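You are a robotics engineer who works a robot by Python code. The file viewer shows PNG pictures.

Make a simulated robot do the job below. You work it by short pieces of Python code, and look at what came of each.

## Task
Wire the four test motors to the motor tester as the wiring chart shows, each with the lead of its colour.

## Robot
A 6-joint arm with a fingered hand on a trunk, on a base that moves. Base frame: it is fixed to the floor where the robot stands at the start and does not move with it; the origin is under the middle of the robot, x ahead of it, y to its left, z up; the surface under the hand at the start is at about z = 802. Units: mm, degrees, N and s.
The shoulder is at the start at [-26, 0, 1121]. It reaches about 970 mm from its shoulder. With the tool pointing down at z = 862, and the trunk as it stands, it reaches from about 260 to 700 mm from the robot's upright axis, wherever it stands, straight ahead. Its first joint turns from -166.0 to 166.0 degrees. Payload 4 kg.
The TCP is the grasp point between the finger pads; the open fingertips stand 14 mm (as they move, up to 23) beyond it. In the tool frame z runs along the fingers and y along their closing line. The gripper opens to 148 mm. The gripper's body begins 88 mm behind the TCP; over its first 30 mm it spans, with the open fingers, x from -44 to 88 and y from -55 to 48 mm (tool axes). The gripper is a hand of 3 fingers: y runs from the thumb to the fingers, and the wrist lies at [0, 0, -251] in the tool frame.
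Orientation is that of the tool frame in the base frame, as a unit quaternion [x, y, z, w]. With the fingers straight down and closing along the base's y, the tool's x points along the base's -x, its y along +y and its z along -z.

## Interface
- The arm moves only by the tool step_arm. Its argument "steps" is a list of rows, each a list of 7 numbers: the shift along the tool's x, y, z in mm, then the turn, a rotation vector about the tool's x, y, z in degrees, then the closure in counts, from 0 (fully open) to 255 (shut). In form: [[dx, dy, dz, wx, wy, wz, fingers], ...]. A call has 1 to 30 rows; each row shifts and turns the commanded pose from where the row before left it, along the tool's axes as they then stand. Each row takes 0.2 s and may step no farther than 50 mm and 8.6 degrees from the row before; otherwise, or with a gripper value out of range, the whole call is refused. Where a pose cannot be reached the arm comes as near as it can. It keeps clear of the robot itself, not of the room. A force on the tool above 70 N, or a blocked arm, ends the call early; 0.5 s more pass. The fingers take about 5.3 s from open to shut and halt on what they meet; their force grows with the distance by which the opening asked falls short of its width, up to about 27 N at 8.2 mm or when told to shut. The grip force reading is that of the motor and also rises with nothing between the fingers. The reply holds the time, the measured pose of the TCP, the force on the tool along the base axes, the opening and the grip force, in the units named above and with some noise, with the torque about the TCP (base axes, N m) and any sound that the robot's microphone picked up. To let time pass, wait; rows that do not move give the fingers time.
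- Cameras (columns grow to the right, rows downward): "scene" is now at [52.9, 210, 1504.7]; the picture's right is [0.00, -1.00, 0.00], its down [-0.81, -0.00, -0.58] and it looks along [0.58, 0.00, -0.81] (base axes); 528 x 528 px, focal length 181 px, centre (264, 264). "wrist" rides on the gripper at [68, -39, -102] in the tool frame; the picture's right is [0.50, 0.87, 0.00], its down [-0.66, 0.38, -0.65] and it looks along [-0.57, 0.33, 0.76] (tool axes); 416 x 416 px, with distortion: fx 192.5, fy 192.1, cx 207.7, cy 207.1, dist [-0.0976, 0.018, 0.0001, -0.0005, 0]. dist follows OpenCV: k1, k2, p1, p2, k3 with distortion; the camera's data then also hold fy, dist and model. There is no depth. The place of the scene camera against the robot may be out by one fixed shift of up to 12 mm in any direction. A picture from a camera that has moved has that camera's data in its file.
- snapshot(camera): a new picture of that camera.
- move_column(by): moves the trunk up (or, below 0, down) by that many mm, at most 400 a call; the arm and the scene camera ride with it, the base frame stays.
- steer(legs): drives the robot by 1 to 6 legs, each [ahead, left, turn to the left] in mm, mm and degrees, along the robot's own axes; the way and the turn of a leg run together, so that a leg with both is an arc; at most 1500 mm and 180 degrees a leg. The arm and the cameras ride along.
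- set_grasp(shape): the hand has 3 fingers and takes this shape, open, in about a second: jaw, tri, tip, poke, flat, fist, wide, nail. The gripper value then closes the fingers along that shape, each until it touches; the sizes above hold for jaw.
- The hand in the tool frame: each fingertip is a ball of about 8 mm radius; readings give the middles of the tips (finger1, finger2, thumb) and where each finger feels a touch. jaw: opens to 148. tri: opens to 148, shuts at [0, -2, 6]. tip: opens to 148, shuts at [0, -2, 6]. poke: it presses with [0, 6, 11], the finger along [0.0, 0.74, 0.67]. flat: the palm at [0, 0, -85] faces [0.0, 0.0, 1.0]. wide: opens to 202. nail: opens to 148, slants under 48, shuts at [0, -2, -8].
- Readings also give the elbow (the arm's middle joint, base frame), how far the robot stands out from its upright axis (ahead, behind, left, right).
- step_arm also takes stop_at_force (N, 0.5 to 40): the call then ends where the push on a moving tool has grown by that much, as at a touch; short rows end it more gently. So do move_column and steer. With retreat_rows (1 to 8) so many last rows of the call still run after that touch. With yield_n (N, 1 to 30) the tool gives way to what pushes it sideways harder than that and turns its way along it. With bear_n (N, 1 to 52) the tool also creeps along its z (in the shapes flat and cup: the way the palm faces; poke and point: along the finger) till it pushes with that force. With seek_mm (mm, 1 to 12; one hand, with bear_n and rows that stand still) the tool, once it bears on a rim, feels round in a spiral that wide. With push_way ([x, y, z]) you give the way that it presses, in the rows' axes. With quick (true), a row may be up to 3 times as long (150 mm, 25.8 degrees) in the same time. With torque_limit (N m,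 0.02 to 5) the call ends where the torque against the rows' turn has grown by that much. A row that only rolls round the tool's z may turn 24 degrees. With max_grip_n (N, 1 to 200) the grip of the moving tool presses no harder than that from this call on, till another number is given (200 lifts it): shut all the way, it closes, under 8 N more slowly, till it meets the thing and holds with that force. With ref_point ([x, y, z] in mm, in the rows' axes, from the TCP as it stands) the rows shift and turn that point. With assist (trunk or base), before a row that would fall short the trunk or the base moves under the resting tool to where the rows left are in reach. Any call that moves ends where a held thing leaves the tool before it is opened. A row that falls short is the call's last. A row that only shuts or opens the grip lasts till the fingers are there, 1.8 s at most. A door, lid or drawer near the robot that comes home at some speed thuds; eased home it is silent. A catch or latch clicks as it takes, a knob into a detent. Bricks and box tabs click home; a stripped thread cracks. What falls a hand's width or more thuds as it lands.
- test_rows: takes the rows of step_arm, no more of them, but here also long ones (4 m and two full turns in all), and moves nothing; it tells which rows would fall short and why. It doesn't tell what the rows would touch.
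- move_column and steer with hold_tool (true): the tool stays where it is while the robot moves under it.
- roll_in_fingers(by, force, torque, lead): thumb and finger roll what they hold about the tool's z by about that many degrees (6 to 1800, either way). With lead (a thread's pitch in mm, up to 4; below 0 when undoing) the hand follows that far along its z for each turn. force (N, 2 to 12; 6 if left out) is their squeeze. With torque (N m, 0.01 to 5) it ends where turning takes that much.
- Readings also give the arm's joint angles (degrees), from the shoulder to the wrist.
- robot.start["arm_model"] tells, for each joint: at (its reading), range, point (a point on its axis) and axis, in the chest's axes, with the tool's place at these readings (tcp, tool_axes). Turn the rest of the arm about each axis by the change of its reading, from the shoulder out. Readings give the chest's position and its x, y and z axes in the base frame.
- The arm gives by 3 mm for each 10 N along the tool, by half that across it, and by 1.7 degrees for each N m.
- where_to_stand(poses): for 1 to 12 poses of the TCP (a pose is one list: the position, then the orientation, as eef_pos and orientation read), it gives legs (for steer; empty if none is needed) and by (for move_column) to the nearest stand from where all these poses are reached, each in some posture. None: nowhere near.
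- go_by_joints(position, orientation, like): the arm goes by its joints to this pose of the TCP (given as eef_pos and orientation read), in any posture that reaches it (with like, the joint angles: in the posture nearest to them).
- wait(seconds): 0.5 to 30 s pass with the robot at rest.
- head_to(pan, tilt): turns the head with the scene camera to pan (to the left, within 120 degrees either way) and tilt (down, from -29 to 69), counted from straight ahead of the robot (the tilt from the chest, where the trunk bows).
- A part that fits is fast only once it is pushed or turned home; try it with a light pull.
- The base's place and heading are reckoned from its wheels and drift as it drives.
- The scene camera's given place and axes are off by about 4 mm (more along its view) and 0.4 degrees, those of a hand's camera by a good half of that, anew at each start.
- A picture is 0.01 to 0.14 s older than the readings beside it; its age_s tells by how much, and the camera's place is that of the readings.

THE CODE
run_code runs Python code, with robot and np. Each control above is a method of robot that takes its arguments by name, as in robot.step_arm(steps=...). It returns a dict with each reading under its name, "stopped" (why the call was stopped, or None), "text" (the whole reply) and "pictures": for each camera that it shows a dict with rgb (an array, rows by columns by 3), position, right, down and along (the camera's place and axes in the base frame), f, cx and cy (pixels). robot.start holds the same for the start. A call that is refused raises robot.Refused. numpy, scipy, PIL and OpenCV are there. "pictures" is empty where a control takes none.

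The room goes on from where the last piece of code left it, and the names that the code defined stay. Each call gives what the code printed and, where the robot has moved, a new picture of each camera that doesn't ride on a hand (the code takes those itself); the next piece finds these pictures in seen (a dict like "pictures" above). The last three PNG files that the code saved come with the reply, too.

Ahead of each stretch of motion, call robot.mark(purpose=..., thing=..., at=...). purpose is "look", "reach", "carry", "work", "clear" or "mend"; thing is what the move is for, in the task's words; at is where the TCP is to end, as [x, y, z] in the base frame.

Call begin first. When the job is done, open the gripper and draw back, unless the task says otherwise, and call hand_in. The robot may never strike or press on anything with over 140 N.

Request:
begin()

```text
The code runs in /workdir/runs/start0.
time_s: 0.0
eef_pos: [440.9, 9.4, 1082.2]
orientation: [0.0, 1.0, 0.0, 0.0]
force: [0.7, -0.1, -0.3]
moment: [-0.02, 0.02, 0.01]
finger_gap: 148.0
finger_force: 0.1
shape: jaw
fingertips: [[70.5, 41.1, 6.2], [-71.1, 41.2, 6.2], [0.2, -82.7, 6.0]]
joint angles: [-1.3, 9.1, 0.0, 102.2, -0.2, 60.8, -88.6]
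elbow: [121.2, 3.2, 1470.4]
trunk travel left (down, up): [-271.0, 46.0]
robot x, y, heading: [-1.6, -1.0, 0.1]
stands out: [523.0, 281.0, 335.0, 260.0]
chest position: [-55.5, -1.2, 1125.1]
chest axes: [[0.9906, 0.0, -0.1367], [0.0, 1.0, 0.0], [0.1367, 0.0, 0.9906]]
head pan, tilt: [0.0, 54.5]
at 0 s; pictures: scene
```

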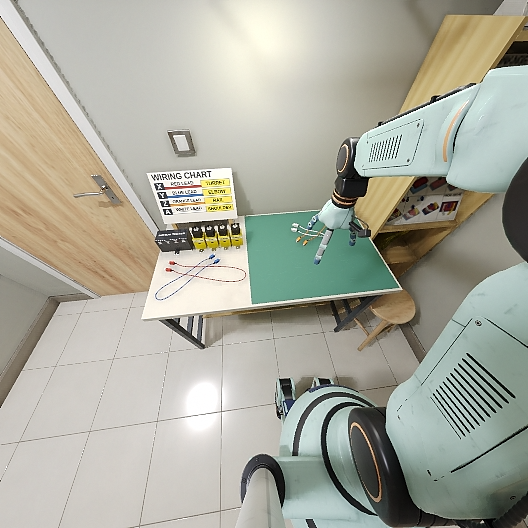

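```python
from PIL import Image
import cv2
print(robot.start.keys())
print(robot.start['arm_model'])
s=robot.snapshot(camera='scene'); w=robot.snapshot(camera='wrist')
print(s['text']); print(w['text'])
P=s['pictures']['scene']
print({k:v for k,v in P.items() if k!='rgb'})
W=w['pictures']['wrist']
print({k:v for k,v in W.items() if k!='rgb'})
def crop(P,x0,y0,x1,y1,sc,name):
    im=Image.fromarray(P['rgb'][y0:y1,x0:x1]).resize((int((x1-x0)*sc),int((y1-y0)*sc)),Image.BICUBIC); im.save(name)
crop(P,135,160,265,320,7,'a.png')
crop(P,270,190,400,310,7,'b.png')
crop(W,0,0,416,416,2,'c.png')
```

```text
dict_keys(['stopped', 'text', 'time_s', 'eef_pos', 'orientation', 'force', 'moment', 'finger_gap', 'finger_force', 'shape', 'fingertips', 'joint angles', 'elbow', 'trunk travel left (down, up)', 'robot x, y, heading', 'stands out', 'chest position', 'chest axes', 'head pan, tilt', 'pictures', 'arm_model'])
{'at': [-1.29, 9.1, 0.0, 102.21, -0.2, 60.84, -88.63], 'range': [[-164.0, 164.0], [-84.0, 118.0], [0.0, 0.0], [2.0, 147.0], [-164.0, 164.0], [-115.0, 115.0], [-172.0, 172.0]], 'point': [[30.0, 0.0, -167.5], [30.0, 0.0, 0.0], [47.8, 0.4, 110.9], [126.7, 2.2, 363.7], [243.5, 4.8, 358.9], [462.4, 9.7, 273.6], [472.0, 9.7, 204.2]], 'axis': [[0.0, 0.0, -1.0], [-0.0224, 0.9997, 0.0], [0.0, 0.0, 0.0], [-0.0224, 0.9997, 0.0], [0.9314, 0.0209, -0.3633], [-0.0237, 0.9997, -0.0033], [0.1368, -0.0001, -0.9906]], 'slides': [False, False, False, False, False, False, False], 'tcp': [496.7, 9.7, 25.2], 'tool_axes': [[-0.9906, 0.0, -0.1368], [0.0, 1.0, -0.0001], [0.1368, -0.0001, -0.9906]]}
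taken
taken
{'position': array([  52.9,  210. , 1504.7]), 'right': array([ 4.e-04, -1.e+00,  0.e+00]), 'down': array([-8.140e-01, -3.000e-04, -5.808e-01]), 'along': array([ 5.808e-01,  2.000e-04, -8.140e-01]), 'f': 181.3, 'cx': 264.0, 'cy': 264.0, 'age_s': 0.014}
{'position': array([ 371.2,  -29.6, 1184.4]), 'right': array([-0.498 ,  0.8672, -0.0009]), 'down': array([0.6549, 0.3767, 0.6551]), 'along': array([ 0.5684,  0.3257, -0.7555]), 'f': 192.5, 'cx': 207.7, 'cy': 207.1, 'fy': 192.1, 'dist': array([-0.0976,  0.018 ,  0.0001, -0.0005,  0.    ]), 'model': 'radial', 'age_s': 0.04}
at 0 s; pictures: a.png, b.png, c.png
```

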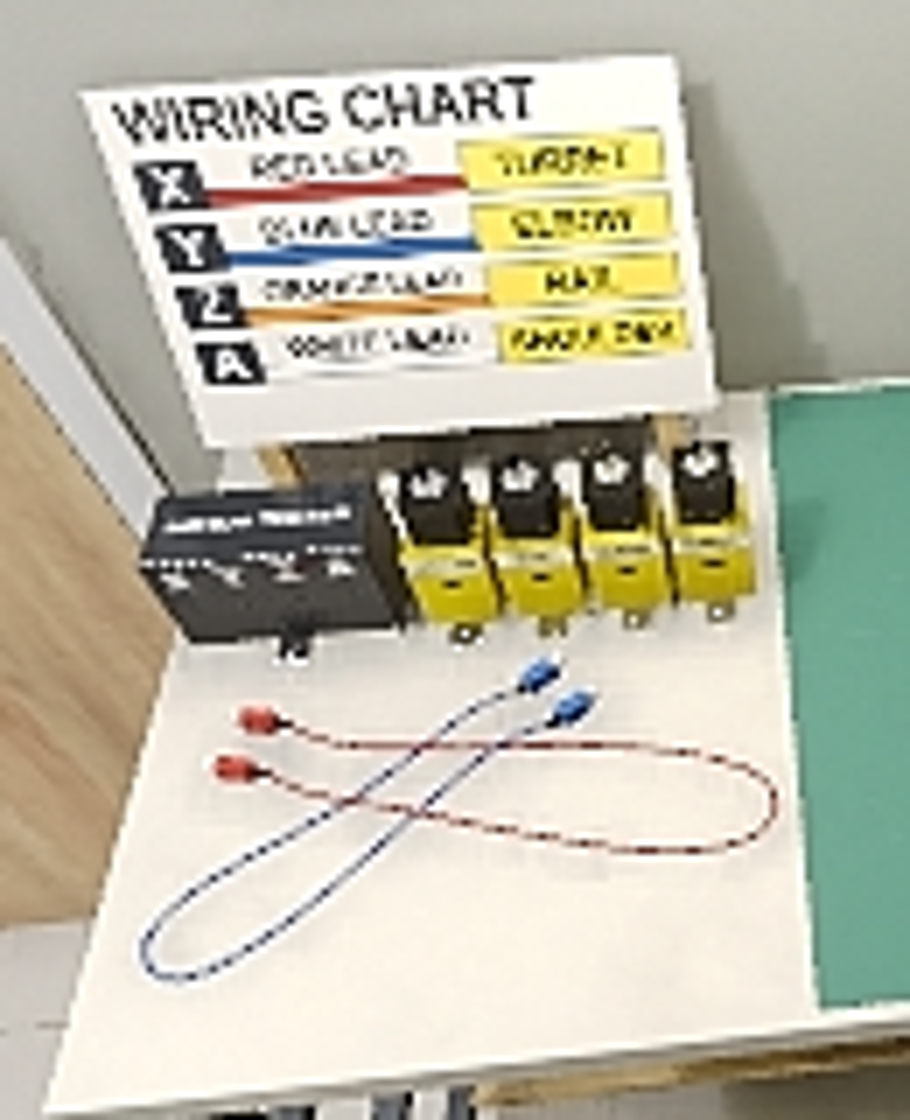

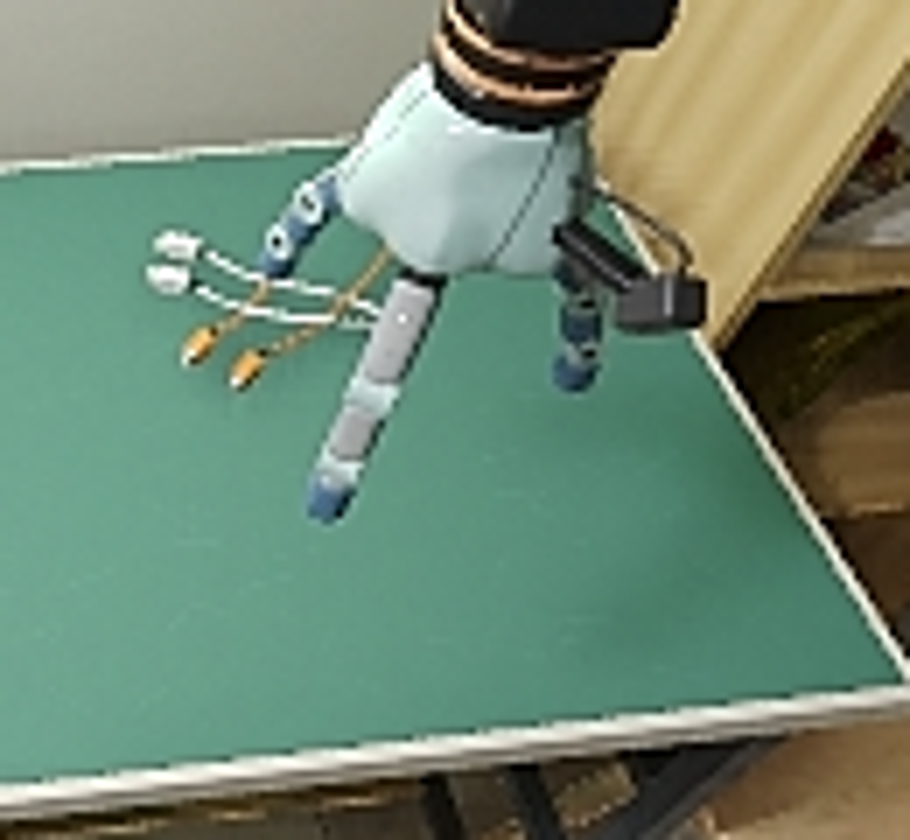

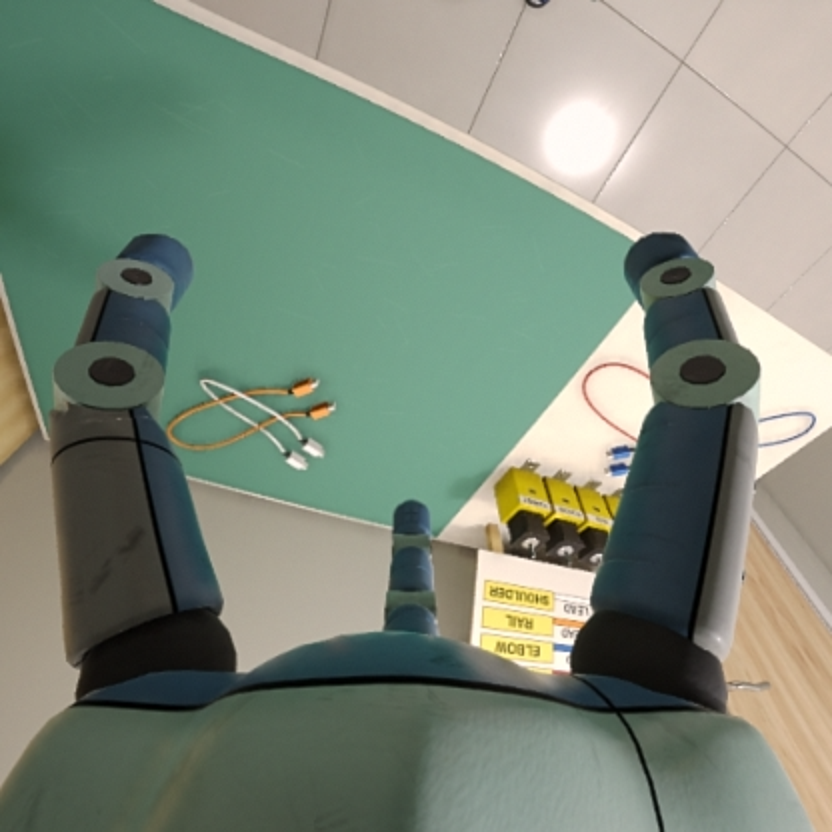

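```python
from scipy.spatial.transform import Rotation as Rot
np.set_printoptions(precision=2,suppress=True,linewidth=150)
def ray(P,u,v):
    if 'dist' in P:
        K=np.array([[P['f'],0,P['cx']],[0,P['fy'],P['cy']],[0,0,1]])
        x,y=cv2.undistortPointsIter(np.array([[[u,v]]],float),K,np.array(P['dist']),None,None,(cv2.TERM_CRITERIA_COUNT|cv2.TERM_CRITERIA_EPS,100,1e-9))[0,0]
    else:
        x=(u-P['cx'])/P['f']; y=(v-P['cy'])/P['f']
    d=x*P['right']+y*P['down']+P['along']; return d/np.linalg.norm(d)
def onz(P,u,v,z=802):
    d=ray(P,u,v); return P['position']+d*(z-P['position'][2])/d[2]
def proj(P,X):
    X=np.atleast_2d(X)-P['position']
    x=X@P['right']/(X@P['along']); y=X@P['down']/(X@P['along'])
    if 'dist' in P:
        k1,k2,p1,p2,k3=P['dist']; r2=x*x+y*y; c=1+k1*r2+k2*r2**2+k3*r2**3
        x,y=x*c+2*p1*x*y+p2*(r2+2*x*x), y*c+p1*(r2+2*y*y)+2*p2*x*y
    return np.c_[P['cx']+P['f']*x,P['cy']+P.get('fy',P['f'])*y]
def tri(obs):
    A=np.zeros((3,3));b=np.zeros(3)
    for P,u,v in obs:
        d=ray(P,u,v);M=np.eye(3)-np.outer(d,d);A+=M;b+=M@P['position']
    X=np.linalg.solve(A,b)
    return X,[proj(P,X)[0]-[u,v] for P,u,v in obs]
def snap(cam,n=6):
    Ps=[robot.snapshot(camera=cam)['pictures'][cam] for i in range(n)]
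    P=dict(Ps[-1]); P['rgbf']=np.mean([p['rgb'].astype(float) for p in Ps],0); P['rgb']=P['rgbf'].round().astype(np.uint8)
    for k in ['position','right','down','along']: P[k]=np.mean([p[k] for p in Ps],0)
    return P
S0=snap('scene',10); W0=snap('wrist',10)
for n,(u,v) in dict(FL=(142,319),FR=(402,289),BR=(356,207),BL=(167,222),matB=(245,216),matF=(252,304),red1=(172,263),red2=(168.5,270),blue1=(212,256),blue2=(217,261),testerFL=(162,252),testerFR=(191,249),m1=(201,249),m4=(238,245),white1=(295,225),white2=(294,229.5),or1=(298.5,239),or2=(305,242.5),redloop=(246,274),blueloop=(157,298)).items():
    print(n,onz(S0,u,v))
for n,(u,v) in dict(w1=(148,230),w2=(157,224),o1=(160,205),o2=(152,193),oloop=(84,218),wloop=(101,191),b1=(310,227),b2=(310,234),matB=(219,269)).items():
    print(n,onz(W0,u,v))
crop(S0,145,205,255,275,9,'a.png')
crop(W0,230,205,330,305,9,'b.png')
crop(W0,75,170,185,250,9,'c.png')
print(robot.snapshot(camera='wrist').keys())
```

```text
FL [289.64 687.62 802.  ]
FR [ 421.4  -388.11  802.  ]
BR [ 984.33 -354.42  802.  ]
BL [848.38 763.61 802.  ]
matB [900.39 321.84 802.  ]
matF [352.12 259.47 802.  ]
red1 [559.98 649.97 802.  ]
red2 [519.82 654.4  802.  ]
blue1 [602.5  465.84 802.  ]
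blue2 [571.95 436.65 802.  ]
testerFL [627.75 719.95 802.  ]
testerFR [647.38 579.61 802.  ]
m1 [647.4 529.  802. ]
m4 [674.35 344.02 802.  ]
white1 [823.83  35.9  802.  ]
white2 [787.85  44.97 802.  ]
or1 [716.54  28.03 802.  ]
or2 [691.75  -3.05 802.  ]
redloop [497.98 292.61 802.  ]
blueloop [378.71 659.47 802.  ]
w1 [825.42  26.57 802.  ]
w2 [787.23  41.18 802.  ]
o1 [714.89  23.29 802.  ]
o2 [687.69  -8.29 802.  ]
oloop [ 873.17 -153.54  802.  ]
wloop [ 746.38 -124.9   802.  ]
b1 [574.95 438.97 802.  ]
b2 [596.67 464.89 802.  ]
matB [901.59 322.91 802.  ]
dict_keys(['stopped', 'text', 'taken', 'pictures'])
at 0 s; pictures: a.png, b.png, c.png
```

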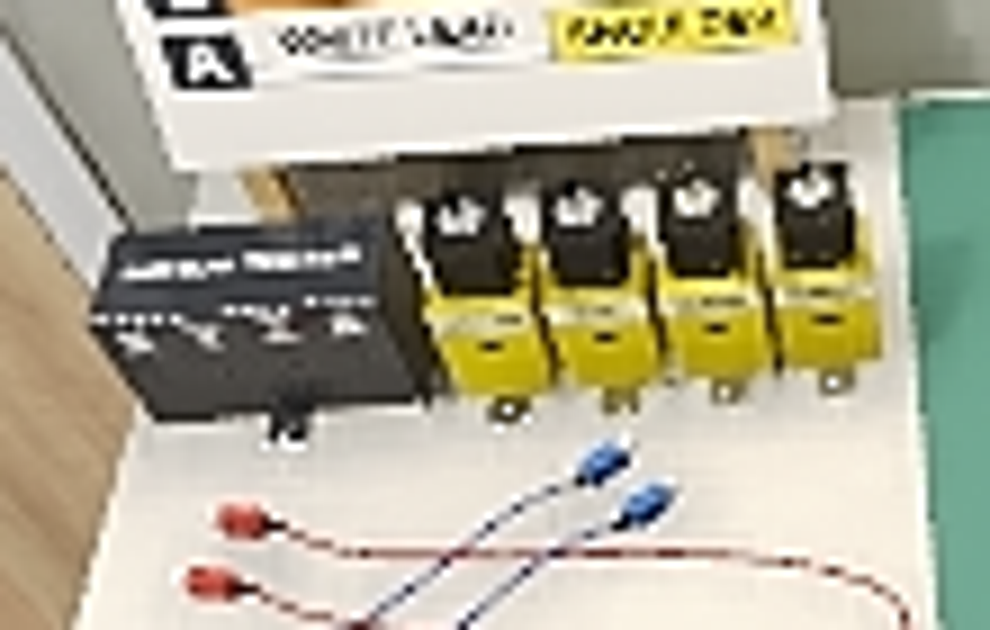

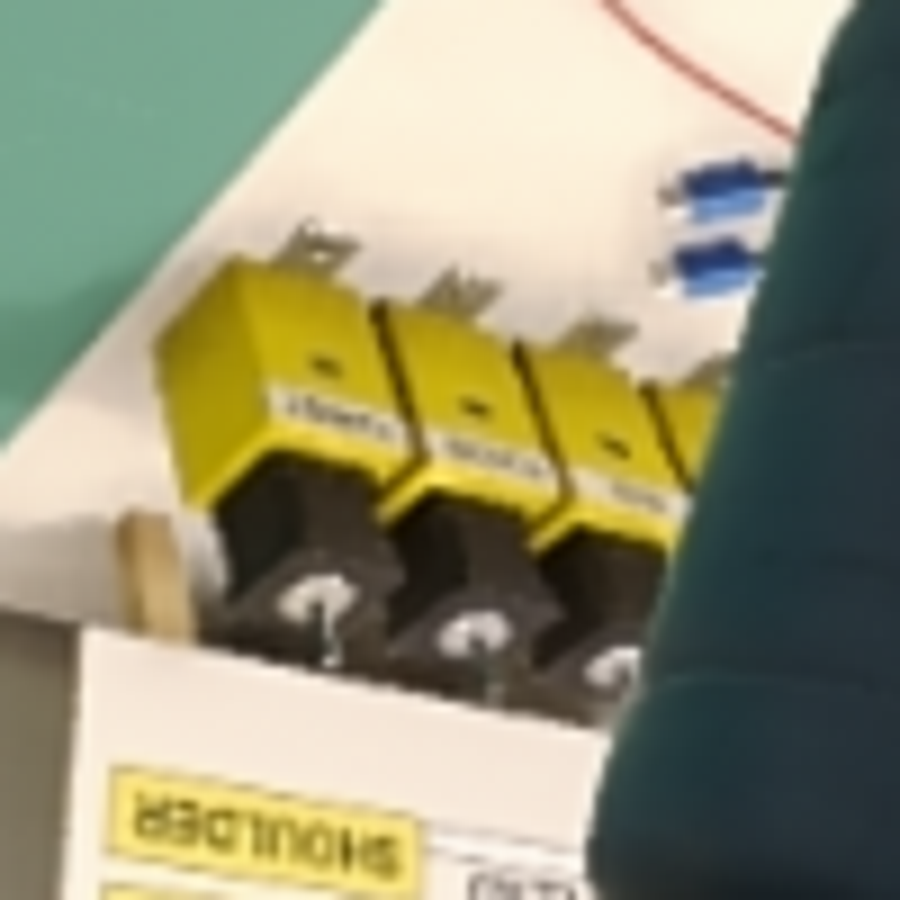

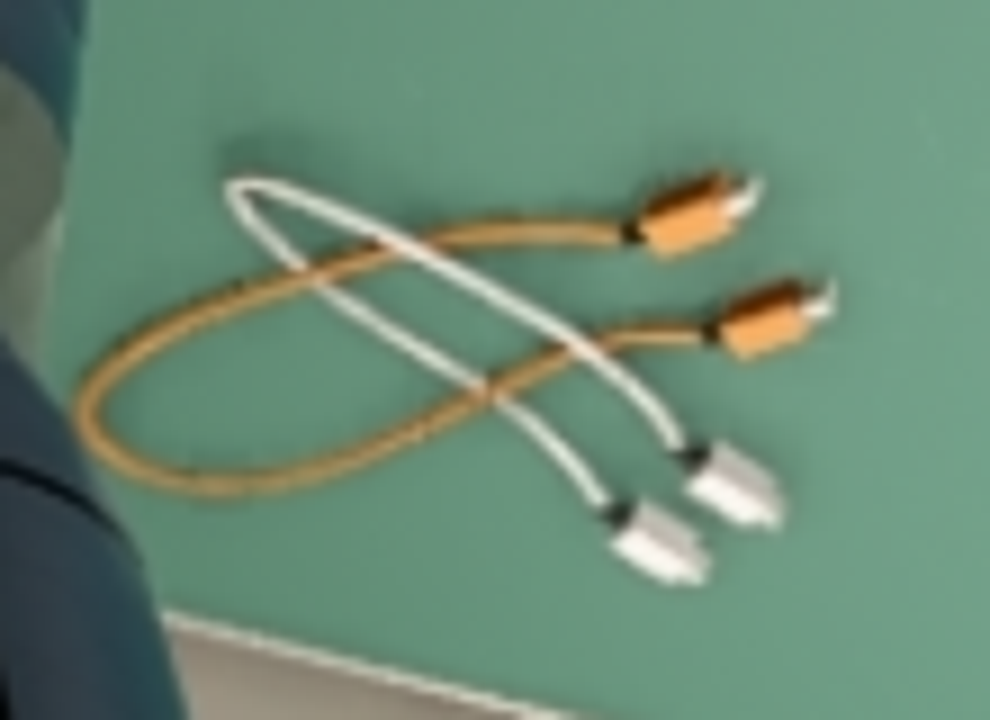

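```python
def show(r):
    print({k:r[k] for k in ['stopped','time_s','eef_pos','orientation','force','moment','finger_gap','finger_force','fingertips','joint angles'] if k in r})
    ex=[k for k in r if k not in robot.start]
    if ex: print({k:r[k] for k in ex})
robot.mark(purpose='reach',thing='red lead',at=[572,333,1082])
r=robot.steer(legs=[[152,262,6.9]]); print(r['text']); last=r
S1=snap('scene',8); W1=snap('wrist',8)
crop(S1,150,150,330,330,5.5,'a.png')
crop(W1,0,0,416,416,2.4,'b.png')
```

```text
time_s: 3.2
eef_pos: [568.3, 328.7, 1082.3]
orientation: [-0.059, 0.998, 0.0, 0.0]
force: [-0.6, 0.0, -0.9]
moment: [-0.01, 0.0, -0.03]
finger_gap: 148.0
finger_force: 0.2
shape: jaw
fingertips: [[70.5, 41.1, 6.2], [-71.1, 41.2, 6.2], [0.2, -82.7, 6.0]]
joint angles: [-1.3, 9.1, 0.0, 102.2, -0.2, 60.8, -88.6]
elbow: [250.0, 284.7, 1468.3]
trunk travel left (down, up): [-271.0, 46.0]
robot x, y, heading: [130.7, 267.0, 7.0]
stands out: [523.0, 281.0, 335.0, 260.0]
chest position: [78.0, 261.5, 1124.1]
chest axes: [[0.9836, 0.1172, -0.1369], [-0.1184, 0.993, -0.0003], [0.1359, 0.0165, 0.9906]]
head pan, tilt: [0.0, 54.5]
at 3 s; pictures: scene, a.png, b.png
```

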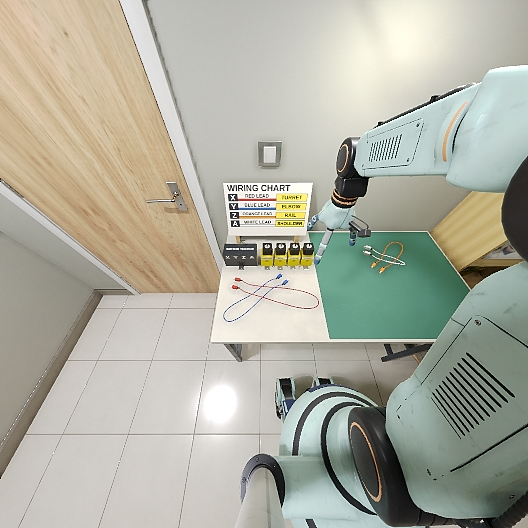

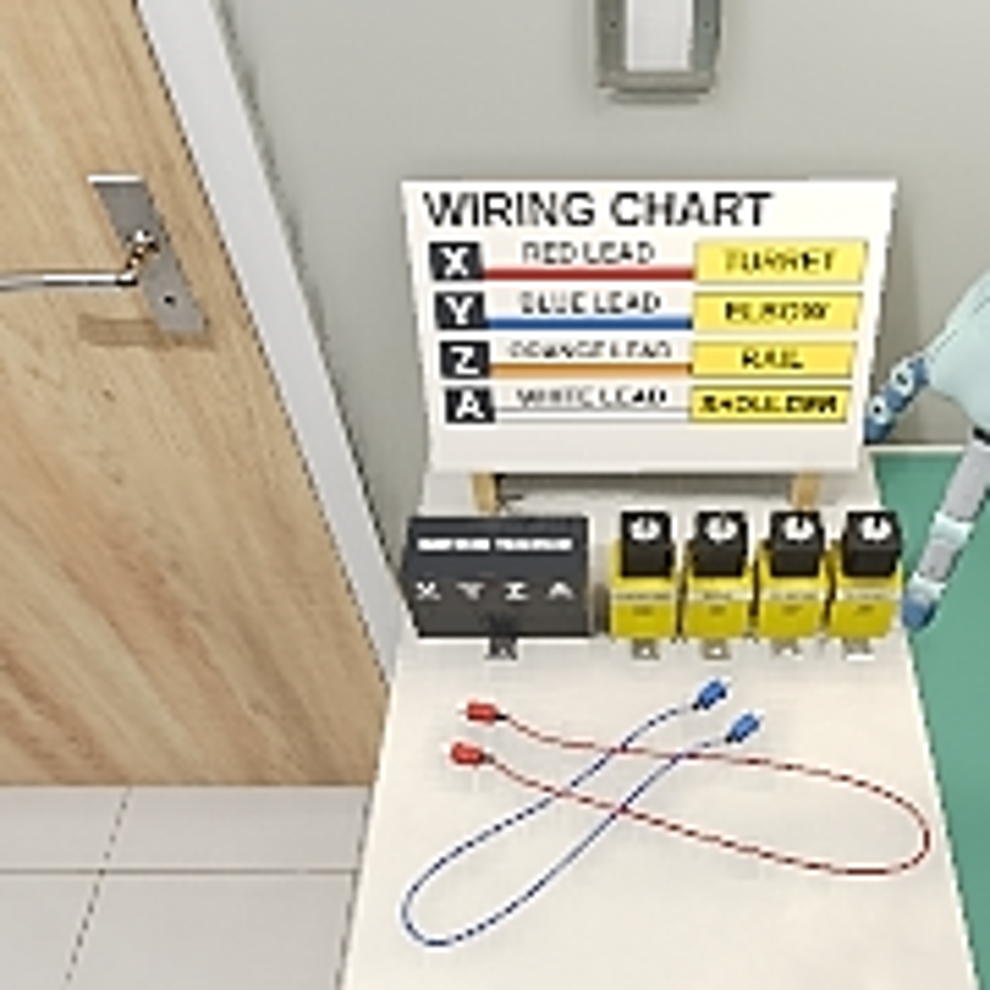

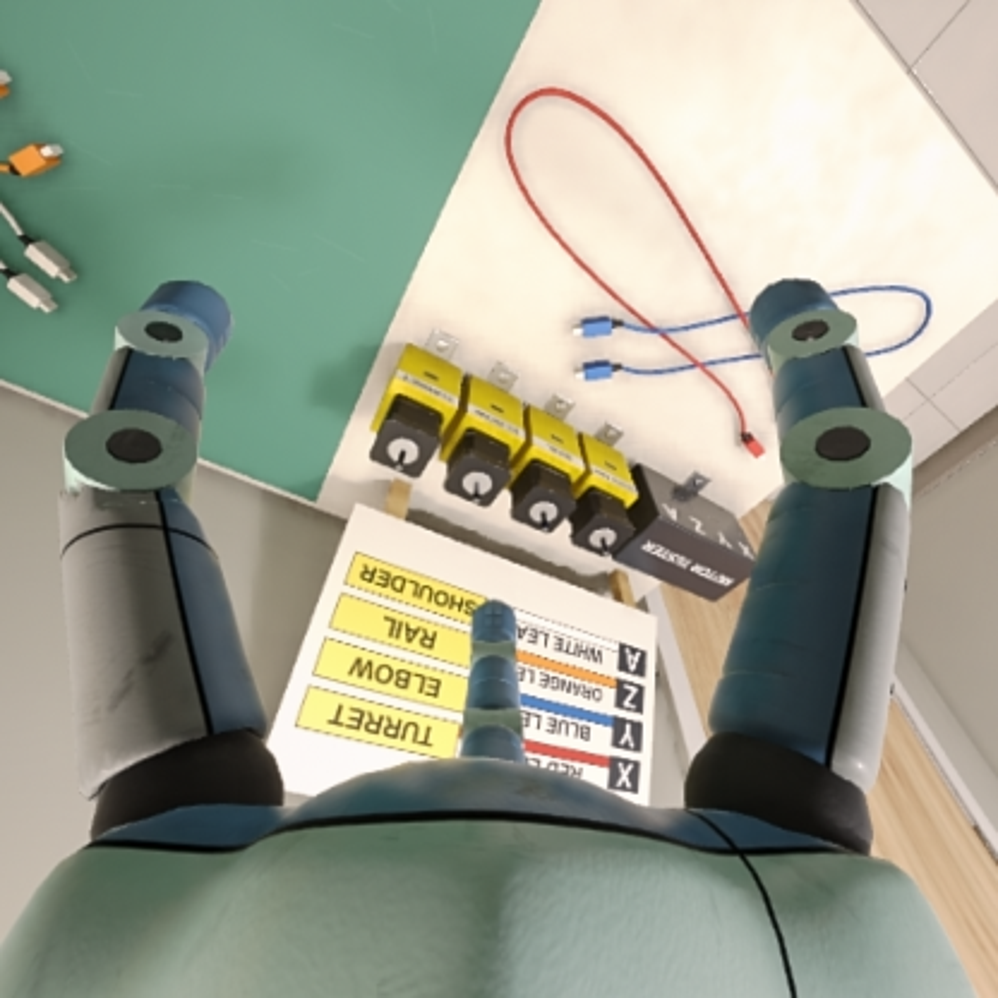

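```python
from PIL import ImageDraw
def cropg(P,x0,y0,x1,y1,sc,name,pts=None,lines=None,gamma=1.0,step=10):
    a=P.get('rgbf',P['rgb'].astype(float))[y0:y1,x0:x1]
    a=(255*(a/255)**gamma).clip(0,255).astype(np.uint8)
    im=Image.fromarray(a).resize((int((x1-x0)*sc),int((y1-y0)*sc)),Image.BICUBIC)
    d=ImageDraw.Draw(im)
    T=lambda u,v:((u-x0+.5)*sc,(v-y0+.5)*sc)
    for u in range(-(-x0//step)*step,x1,step):
        x,_=T(u,0); d.line([x,0,x,8],fill=(255,0,255)); d.text((x+2,8),str(u),fill=(255,0,255))
    for v in range(-(-y0//step)*step,y1,step):
        _,y=T(0,v); d.line([0,y,8,y],fill=(255,0,255)); d.text((10,y-4),str(v),fill=(255,0,255))
    for u,v in (pts if pts is not None else []):
        x,y=T(u,v); d.ellipse([x-2,y-2,x+2,y+2],outline=(0,255,0))
    for L in (lines or []):
        d.line([T(*p) for p in L],fill=(0,255,0))
    im.save(name)
cropg(W1,230,120,280,170,20,'a.png',step=5)
cropg(W1,0,50,90,140,11,'b.png')
cropg(W1,150,130,330,260,6,'c.png',gamma=.8)
print({k:v for k,v in W1.items() if k[:3]!='rgb'})
```

```text
{'position': array([ 504.5,  280.9, 1182.8]), 'right': array([-0.6,  0.8,  0. ]), 'down': array([0.61, 0.45, 0.65]), 'along': array([ 0.52,  0.39, -0.76]), 'f': 192.5, 'cx': 207.7, 'cy': 207.1, 'fy': 192.1, 'dist': array([-0.1 ,  0.02,  0.  , -0.  ,  0.  ]), 'model': 'radial', 'age_s': 0.015}
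at 3 s; pictures: a.png, b.png, c.png
```

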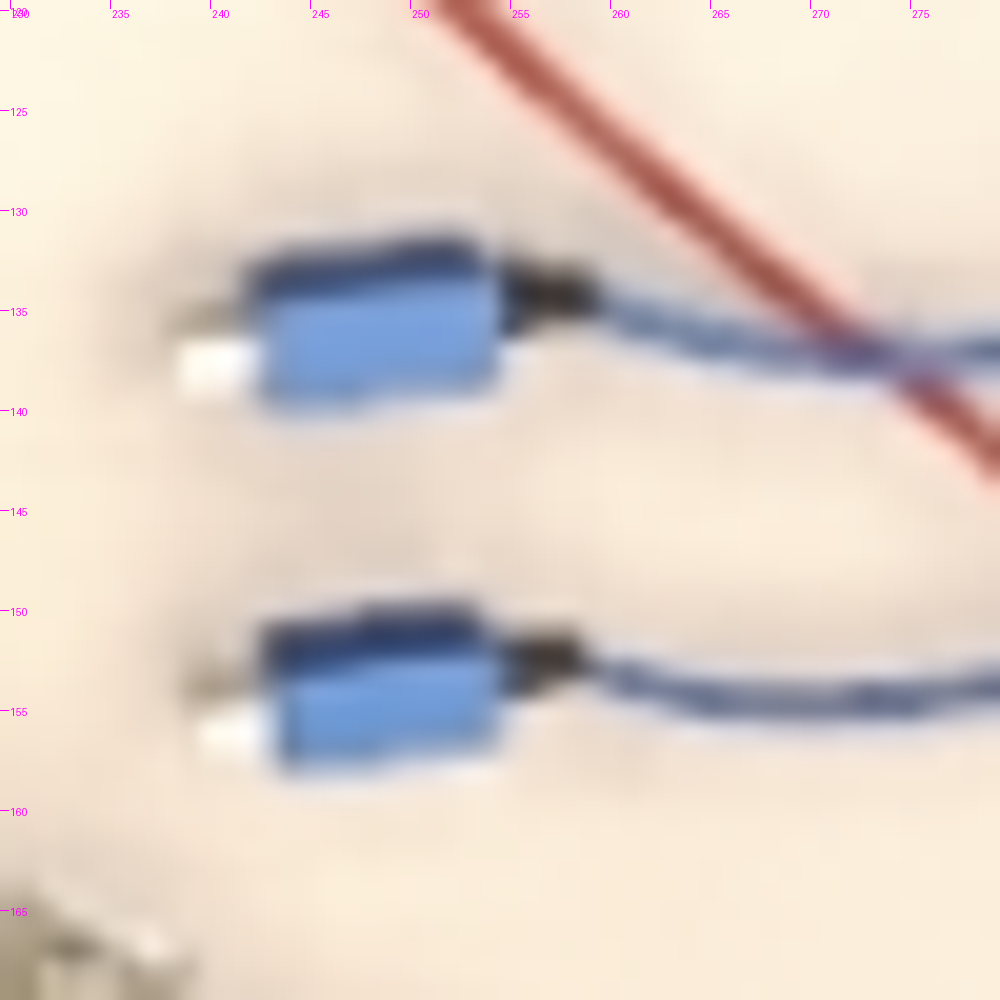

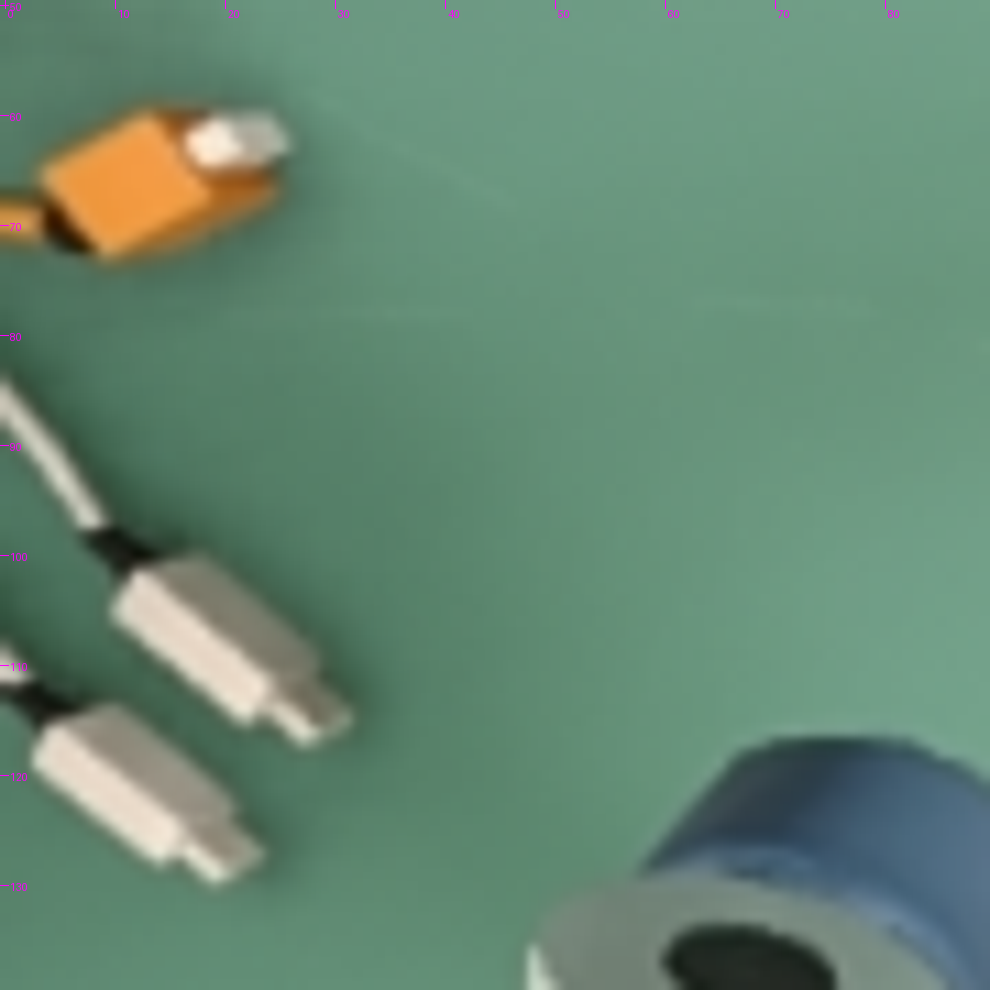

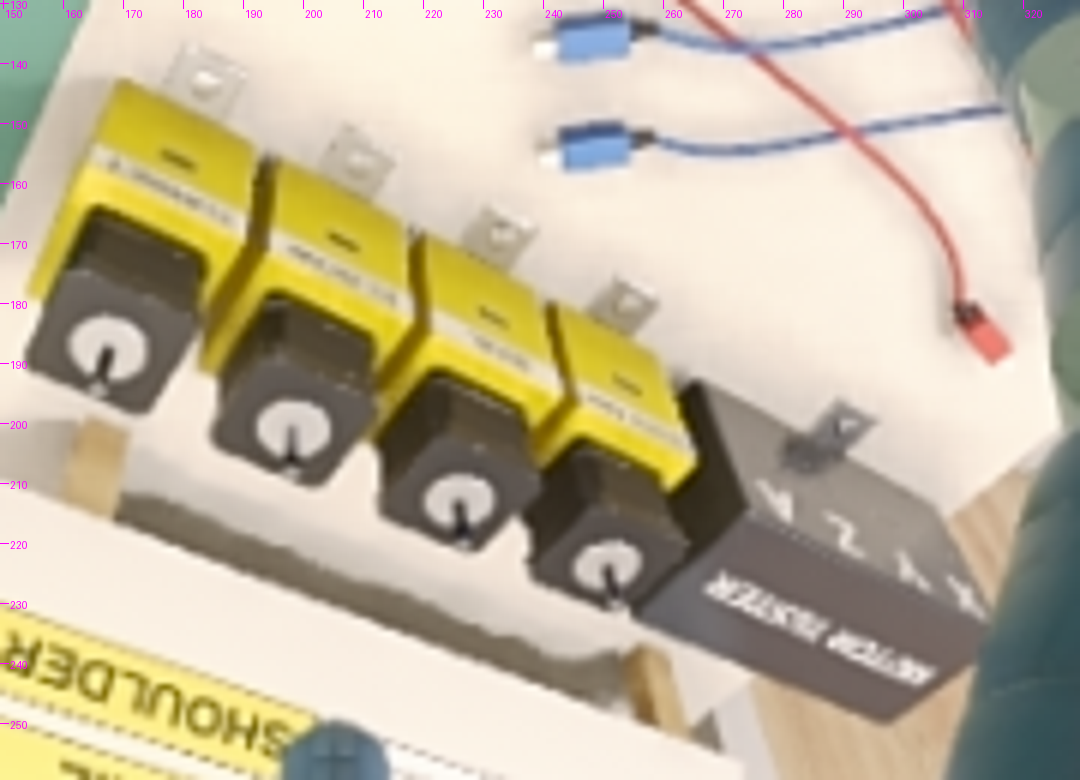

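```python
def c2p(x,y,x0,y0,sc): return x0+x/sc-.5,y0+y/sc-.5
for n,xy in dict(T_r=(120,78),T_l=(255,150),E_r=(276,157),E_l=(408,228),R_r=(425,235),R_l=(545,298),S_r=(560,305),tester_r=(700,381),tester_l=(935,505)).items():
    print(n,onz(W1,*c2p(*xy,150,130,6)))
print(tri([(W1,*c2p(178,160,150,130,6)),(W0,*c2p(325,366,230,205,9))]))
print(tri([(W1,*c2p(342,241,150,130,6)),(W0,*c2p(476,406,230,205,9))]))
def rect(P,O,ex,ey,w,h,sc):
    xs,ys=np.meshgrid(np.arange(int(w*sc))/sc,np.arange(int(h*sc))/sc)
    X=O+xs[...,None]*ex+ys[...,None]*ey
    uv=proj(P,X.reshape(-1,3)).reshape(*xs.shape,2).astype(np.float32)
    return cv2.remap(P.get('rgbf',P['rgb']).astype(np.float32),uv[...,0],uv[...,1],cv2.INTER_CUBIC)
a=onz(W1,*c2p(120,78,150,130,6)); b=onz(W1,*c2p(935,505,150,130,6))
ex=(a-b)/np.linalg.norm(a-b); print(np.degrees(np.arctan2(ex[0],-ex[1])))
O=b-ex*20+[0,0,110]
i1=rect(W1,O,ex,np.array([0,0,-1.]),440,130,2.5); i2=rect(S1,O,ex,np.array([0,0,-1.]),440,130,2.5)
Image.fromarray(np.vstack([i1,(i1-70)*4,(i2-40)*4]).clip(0,255).astype(np.uint8)).save('a.png')
i3=rect(W1,np.array([760,760,806.]),np.array([0,-1.,0]),np.array([-1.,0,0]),520,440,2)
Image.fromarray(i3.clip(0,255).astype(np.uint8)).save('b.png')
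```

```text
T_r [674.32 310.99 802.  ]
T_l [669.16 363.15 802.  ]
E_r [666.94 370.67 802.  ]
E_l [661.23 426.23 802.  ]
R_r [659.73 433.15 802.  ]
R_l [653.15 488.08 802.  ]
S_r [651.97 495.   802.  ]
tester_r [643.85 567.39 802.  ]
tester_l [625.25 710.17 802.  ]
(array([671.03, 336.35, 841.22]), [array([-0.53,  0.39]), array([ 0.35, -0.28])])
(array([663.33, 396.41, 840.98]), [array([-0.4 ,  0.28]), array([ 0.28, -0.19])])
7.008035881026508
at 3 s; pictures: a.png, b.png
```

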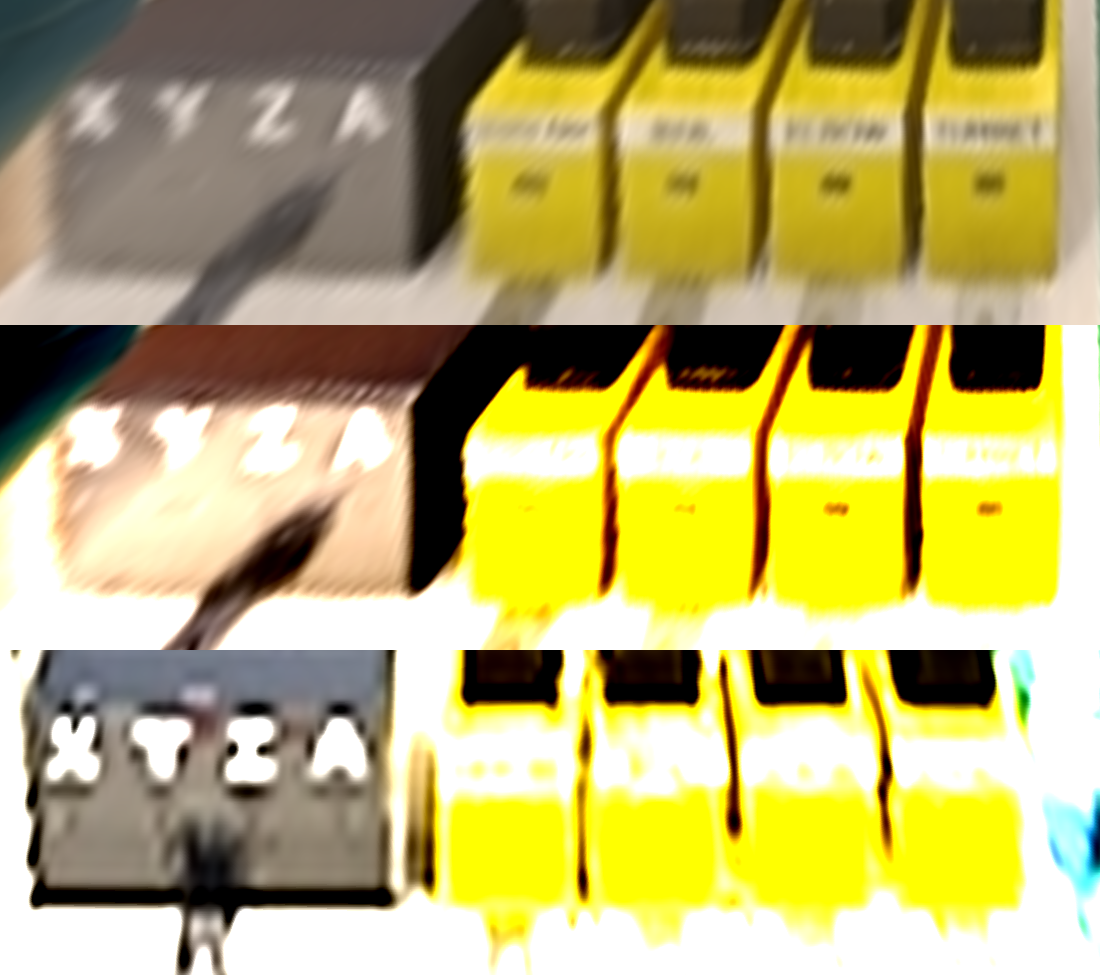

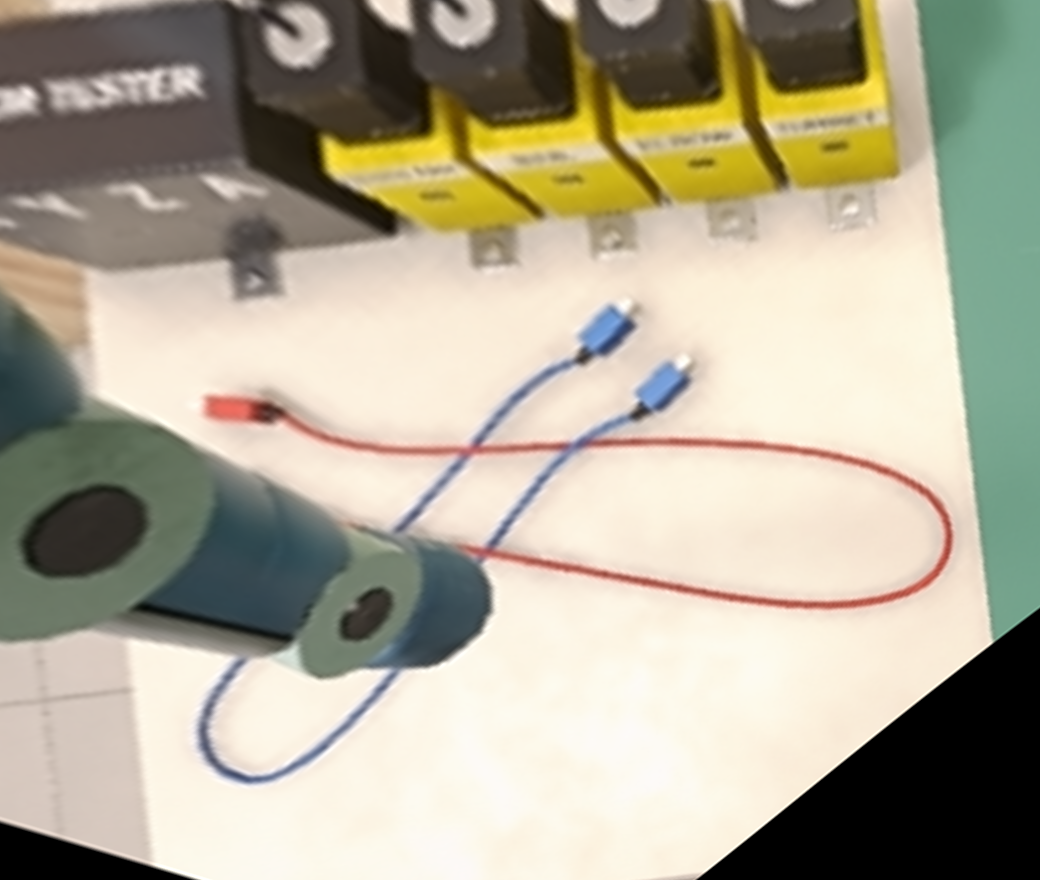

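```python
from scipy.optimize import least_squares
from scipy.ndimage import gaussian_filter
ZT=802.
def Rz(a): return Rot.from_euler('z',a,degrees=True).as_matrix()
def Ry(a): return Rot.from_euler('y',a,degrees=True).as_matrix()
def Rx(a): return Rot.from_euler('x',a,degrees=True).as_matrix()
def boxfaces(c,R,lo,hi):
    F=[]
    for ax in range(3):
        for s in (0,1):
            a,b=(ax+1)%3,(ax+2)%3
            q=np.zeros((4,3)); q[:,ax]=(lo,hi)[s][ax]
            q[:,a]=[lo[a],hi[a],hi[a],lo[a]]; q[:,b]=[lo[b],lo[b],hi[b],hi[b]]
            n=np.zeros(3); n[ax]=2*s-1
            F.append((c+q@R.T,R@n))
    return F
def polymask(uv,U,V,soft):
    uv=np.asarray(uv); ar=np.sum(uv[:,0]*np.roll(uv[:,1],-1)-uv[:,1]*np.roll(uv[:,0],-1))
    if ar<0: uv=uv[::-1]
    m=np.ones_like(U)
    for i in range(len(uv)):
        a,b=uv[i],uv[(i+1)%len(uv)]; e=(b-a)/(np.linalg.norm(b-a)+1e-9)
        d=e[0]*(V-a[1])-e[1]*(U-a[0]); m=m*np.clip(d/soft+.5,0,1)
    return m
def hullmask(P,X,U,V,soft):
    uv=proj(P,X); h=cv2.convexHull(uv.astype(np.float32),returnPoints=False)[:,0]
    return polymask(uv[h],U,V,soft)
def plugparts(c,R,D):
    L,w,t,nl,nw,nt,bl,br=D
    ang=np.linspace(0,2*np.pi,12,endpoint=False)
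    boot=np.array([[x,br*np.cos(a),br*np.sin(a)] for x in(-L/2,-L/2-bl) for a in ang])@R.T+c
    return boxfaces(c,R,[-L/2,-w/2,-t/2],[L/2,w/2,t/2]),boxfaces(c,R,[L/2,-nw/2,-nt/2],[L/2+nl,nw/2,nt/2]),boot
def pluglines(P,c,R,D):
    b,n,_=plugparts(c,R,D)
    return [proj(P,np.vstack([q,q[:1]])) for q,nn in b+n if nn@(P['position']-q[0])>0]
def render_masks(P,c,R,D,box,ss=3,sig=.6):
    x0,y0,x1,y1=box
    U,V=np.meshgrid(x0-.5+(np.arange((x1-x0)*ss)+.5)/ss,y0-.5+(np.arange((y1-y0)*ss)+.5)/ss)
    b,n,boot=plugparts(c,R,D); cx=(P['position']-c)@R[:,0]
    def fm(F): return [polymask(proj(P,q),U,V,1/ss) if nn@(P['position']-q[0])>0 else np.zeros_like(U) for q,nn in F]
    parts={'b':fm(b),'n':fm(n),'t':[hullmask(P,boot,U,V,1/ss)]}
    order='nbt' if cx>D[0]/2 else ('tbn' if cx<-D[0]/2 else 'bnt')
    free=np.ones_like(U); out={}
    for k in order:
        out[k]=[m*free for m in parts[k]]; free=np.clip(free-sum(out[k]),0,1)
    M=out['b']+out['n']+out['t']+[free]
    return [gaussian_filter(m,sig*ss,mode='nearest').reshape(y1-y0,ss,x1-x0,ss).mean((1,3)) for m in M]
def plug_region(P,c,R,D,marg=2.5):
    b,n,boot=plugparts(c,R,D); X=np.vstack([q for q,_ in b+n]+[boot]); uv=proj(P,X)
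    H=P['rgb'].shape[0]
    box=(max(0,int(uv[:,0].min()-6)),max(0,int(uv[:,1].min()-6)),min(H,int(uv[:,0].max()+7)),min(H,int(uv[:,1].max()+7)))
    M=render_masks(P,c,R,D,box)
    from scipy.ndimage import distance_transform_edt
    return box,distance_transform_edt(M[-1]>.5)<=marg
def plug_res(P,c,R,D,box,mask,sig=.5):
    M=render_masks(P,c,R,D,box,sig=sig); x0,y0,x1,y1=box
    U,V=np.meshgrid(np.linspace(-1,1,x1-x0),np.linspace(-1,1,y1-y0))
    A=np.stack([m[mask] for m in M+[M[-1]*U,M[-1]*V]],1); I=P['rgbf'][y0:y1,x0:x1][mask]-128
    co=np.linalg.solve(A.T@A+.02*np.eye(A.shape[1]),A.T@I)
    return (A@co-I).ravel()
D=np.array([26,14,13,9,8,7,10,3.3])
def guess(P,uvr,uvf,z=808):
    a=onz(P,*uvr,z); b=onz(P,*uvf,z); d=b-a
    return [*((a+b)/2)[:2],np.degrees(np.arctan2(d[1],d[0]))]
G=[guess(W1,(259.5,134),(238,137)),guess(W1,(258.5,152),(239,155)),guess(W1,(8,98),(29,116)),guess(W1,(1,112),(21,128)),guess(W1,(4,70),(23,62))]
print(np.array(G))
for it in range(3):
    regs=[plug_region(W1,np.array([g[0],g[1],ZT+D[2]/2]),Rz(g[2]),D) for g in G]
    def f(p):
        D_=p[:8]; return np.concatenate([plug_res(W1,np.array([g[0],g[1],ZT+D_[2]/2]),Rz(g[2]),D_,*rg) for g,rg in zip(p[8:].reshape(-1,3),regs)])
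    p0=np.r_[D,np.ravel(G)]
    s=least_squares(lambda q:f(p0+q-10),np.zeros(len(p0))+10,diff_step=.005,max_nfev=12); p=p0+s.x-10
    D=p[:8];G=p[8:].reshape(-1,3); print(D,np.sqrt(np.mean(s.fun**2)))
print(G)
Ls=sum([pluglines(W1,np.array([g[0],g[1],ZT+D[2]/2]),Rz(g[2]),D) for g in G],[])
cropg(W1,230,120,280,170,20,'a.png',step=5,lines=Ls)
cropg(W1,0,50,90,140,11,'b.png',lines=Ls)
```

```text
[[565.25 428.34 -44.07]
 [593.16 455.39 -42.92]
 [777.11  34.4   71.32]
 [814.25  22.67  72.14]
 [706.82  20.83 139.73]]
[23.7  11.25 13.38  8.05  4.53  9.8   9.28  3.13] 13.616032200567036
[23.71 11.22 13.46  8.04  4.5   9.9   9.23  3.14] 12.273438125455339
[23.71 11.22 13.46  8.04  4.5   9.9   9.23  3.14] 12.369672013271614
[[565.96 427.29 -44.05]
 [593.79 455.08 -43.83]
 [776.    36.72  71.53]
 [814.1   24.76  71.64]
 [705.59  22.61 142.85]]
at 3 s; pictures: a.png, b.png
```

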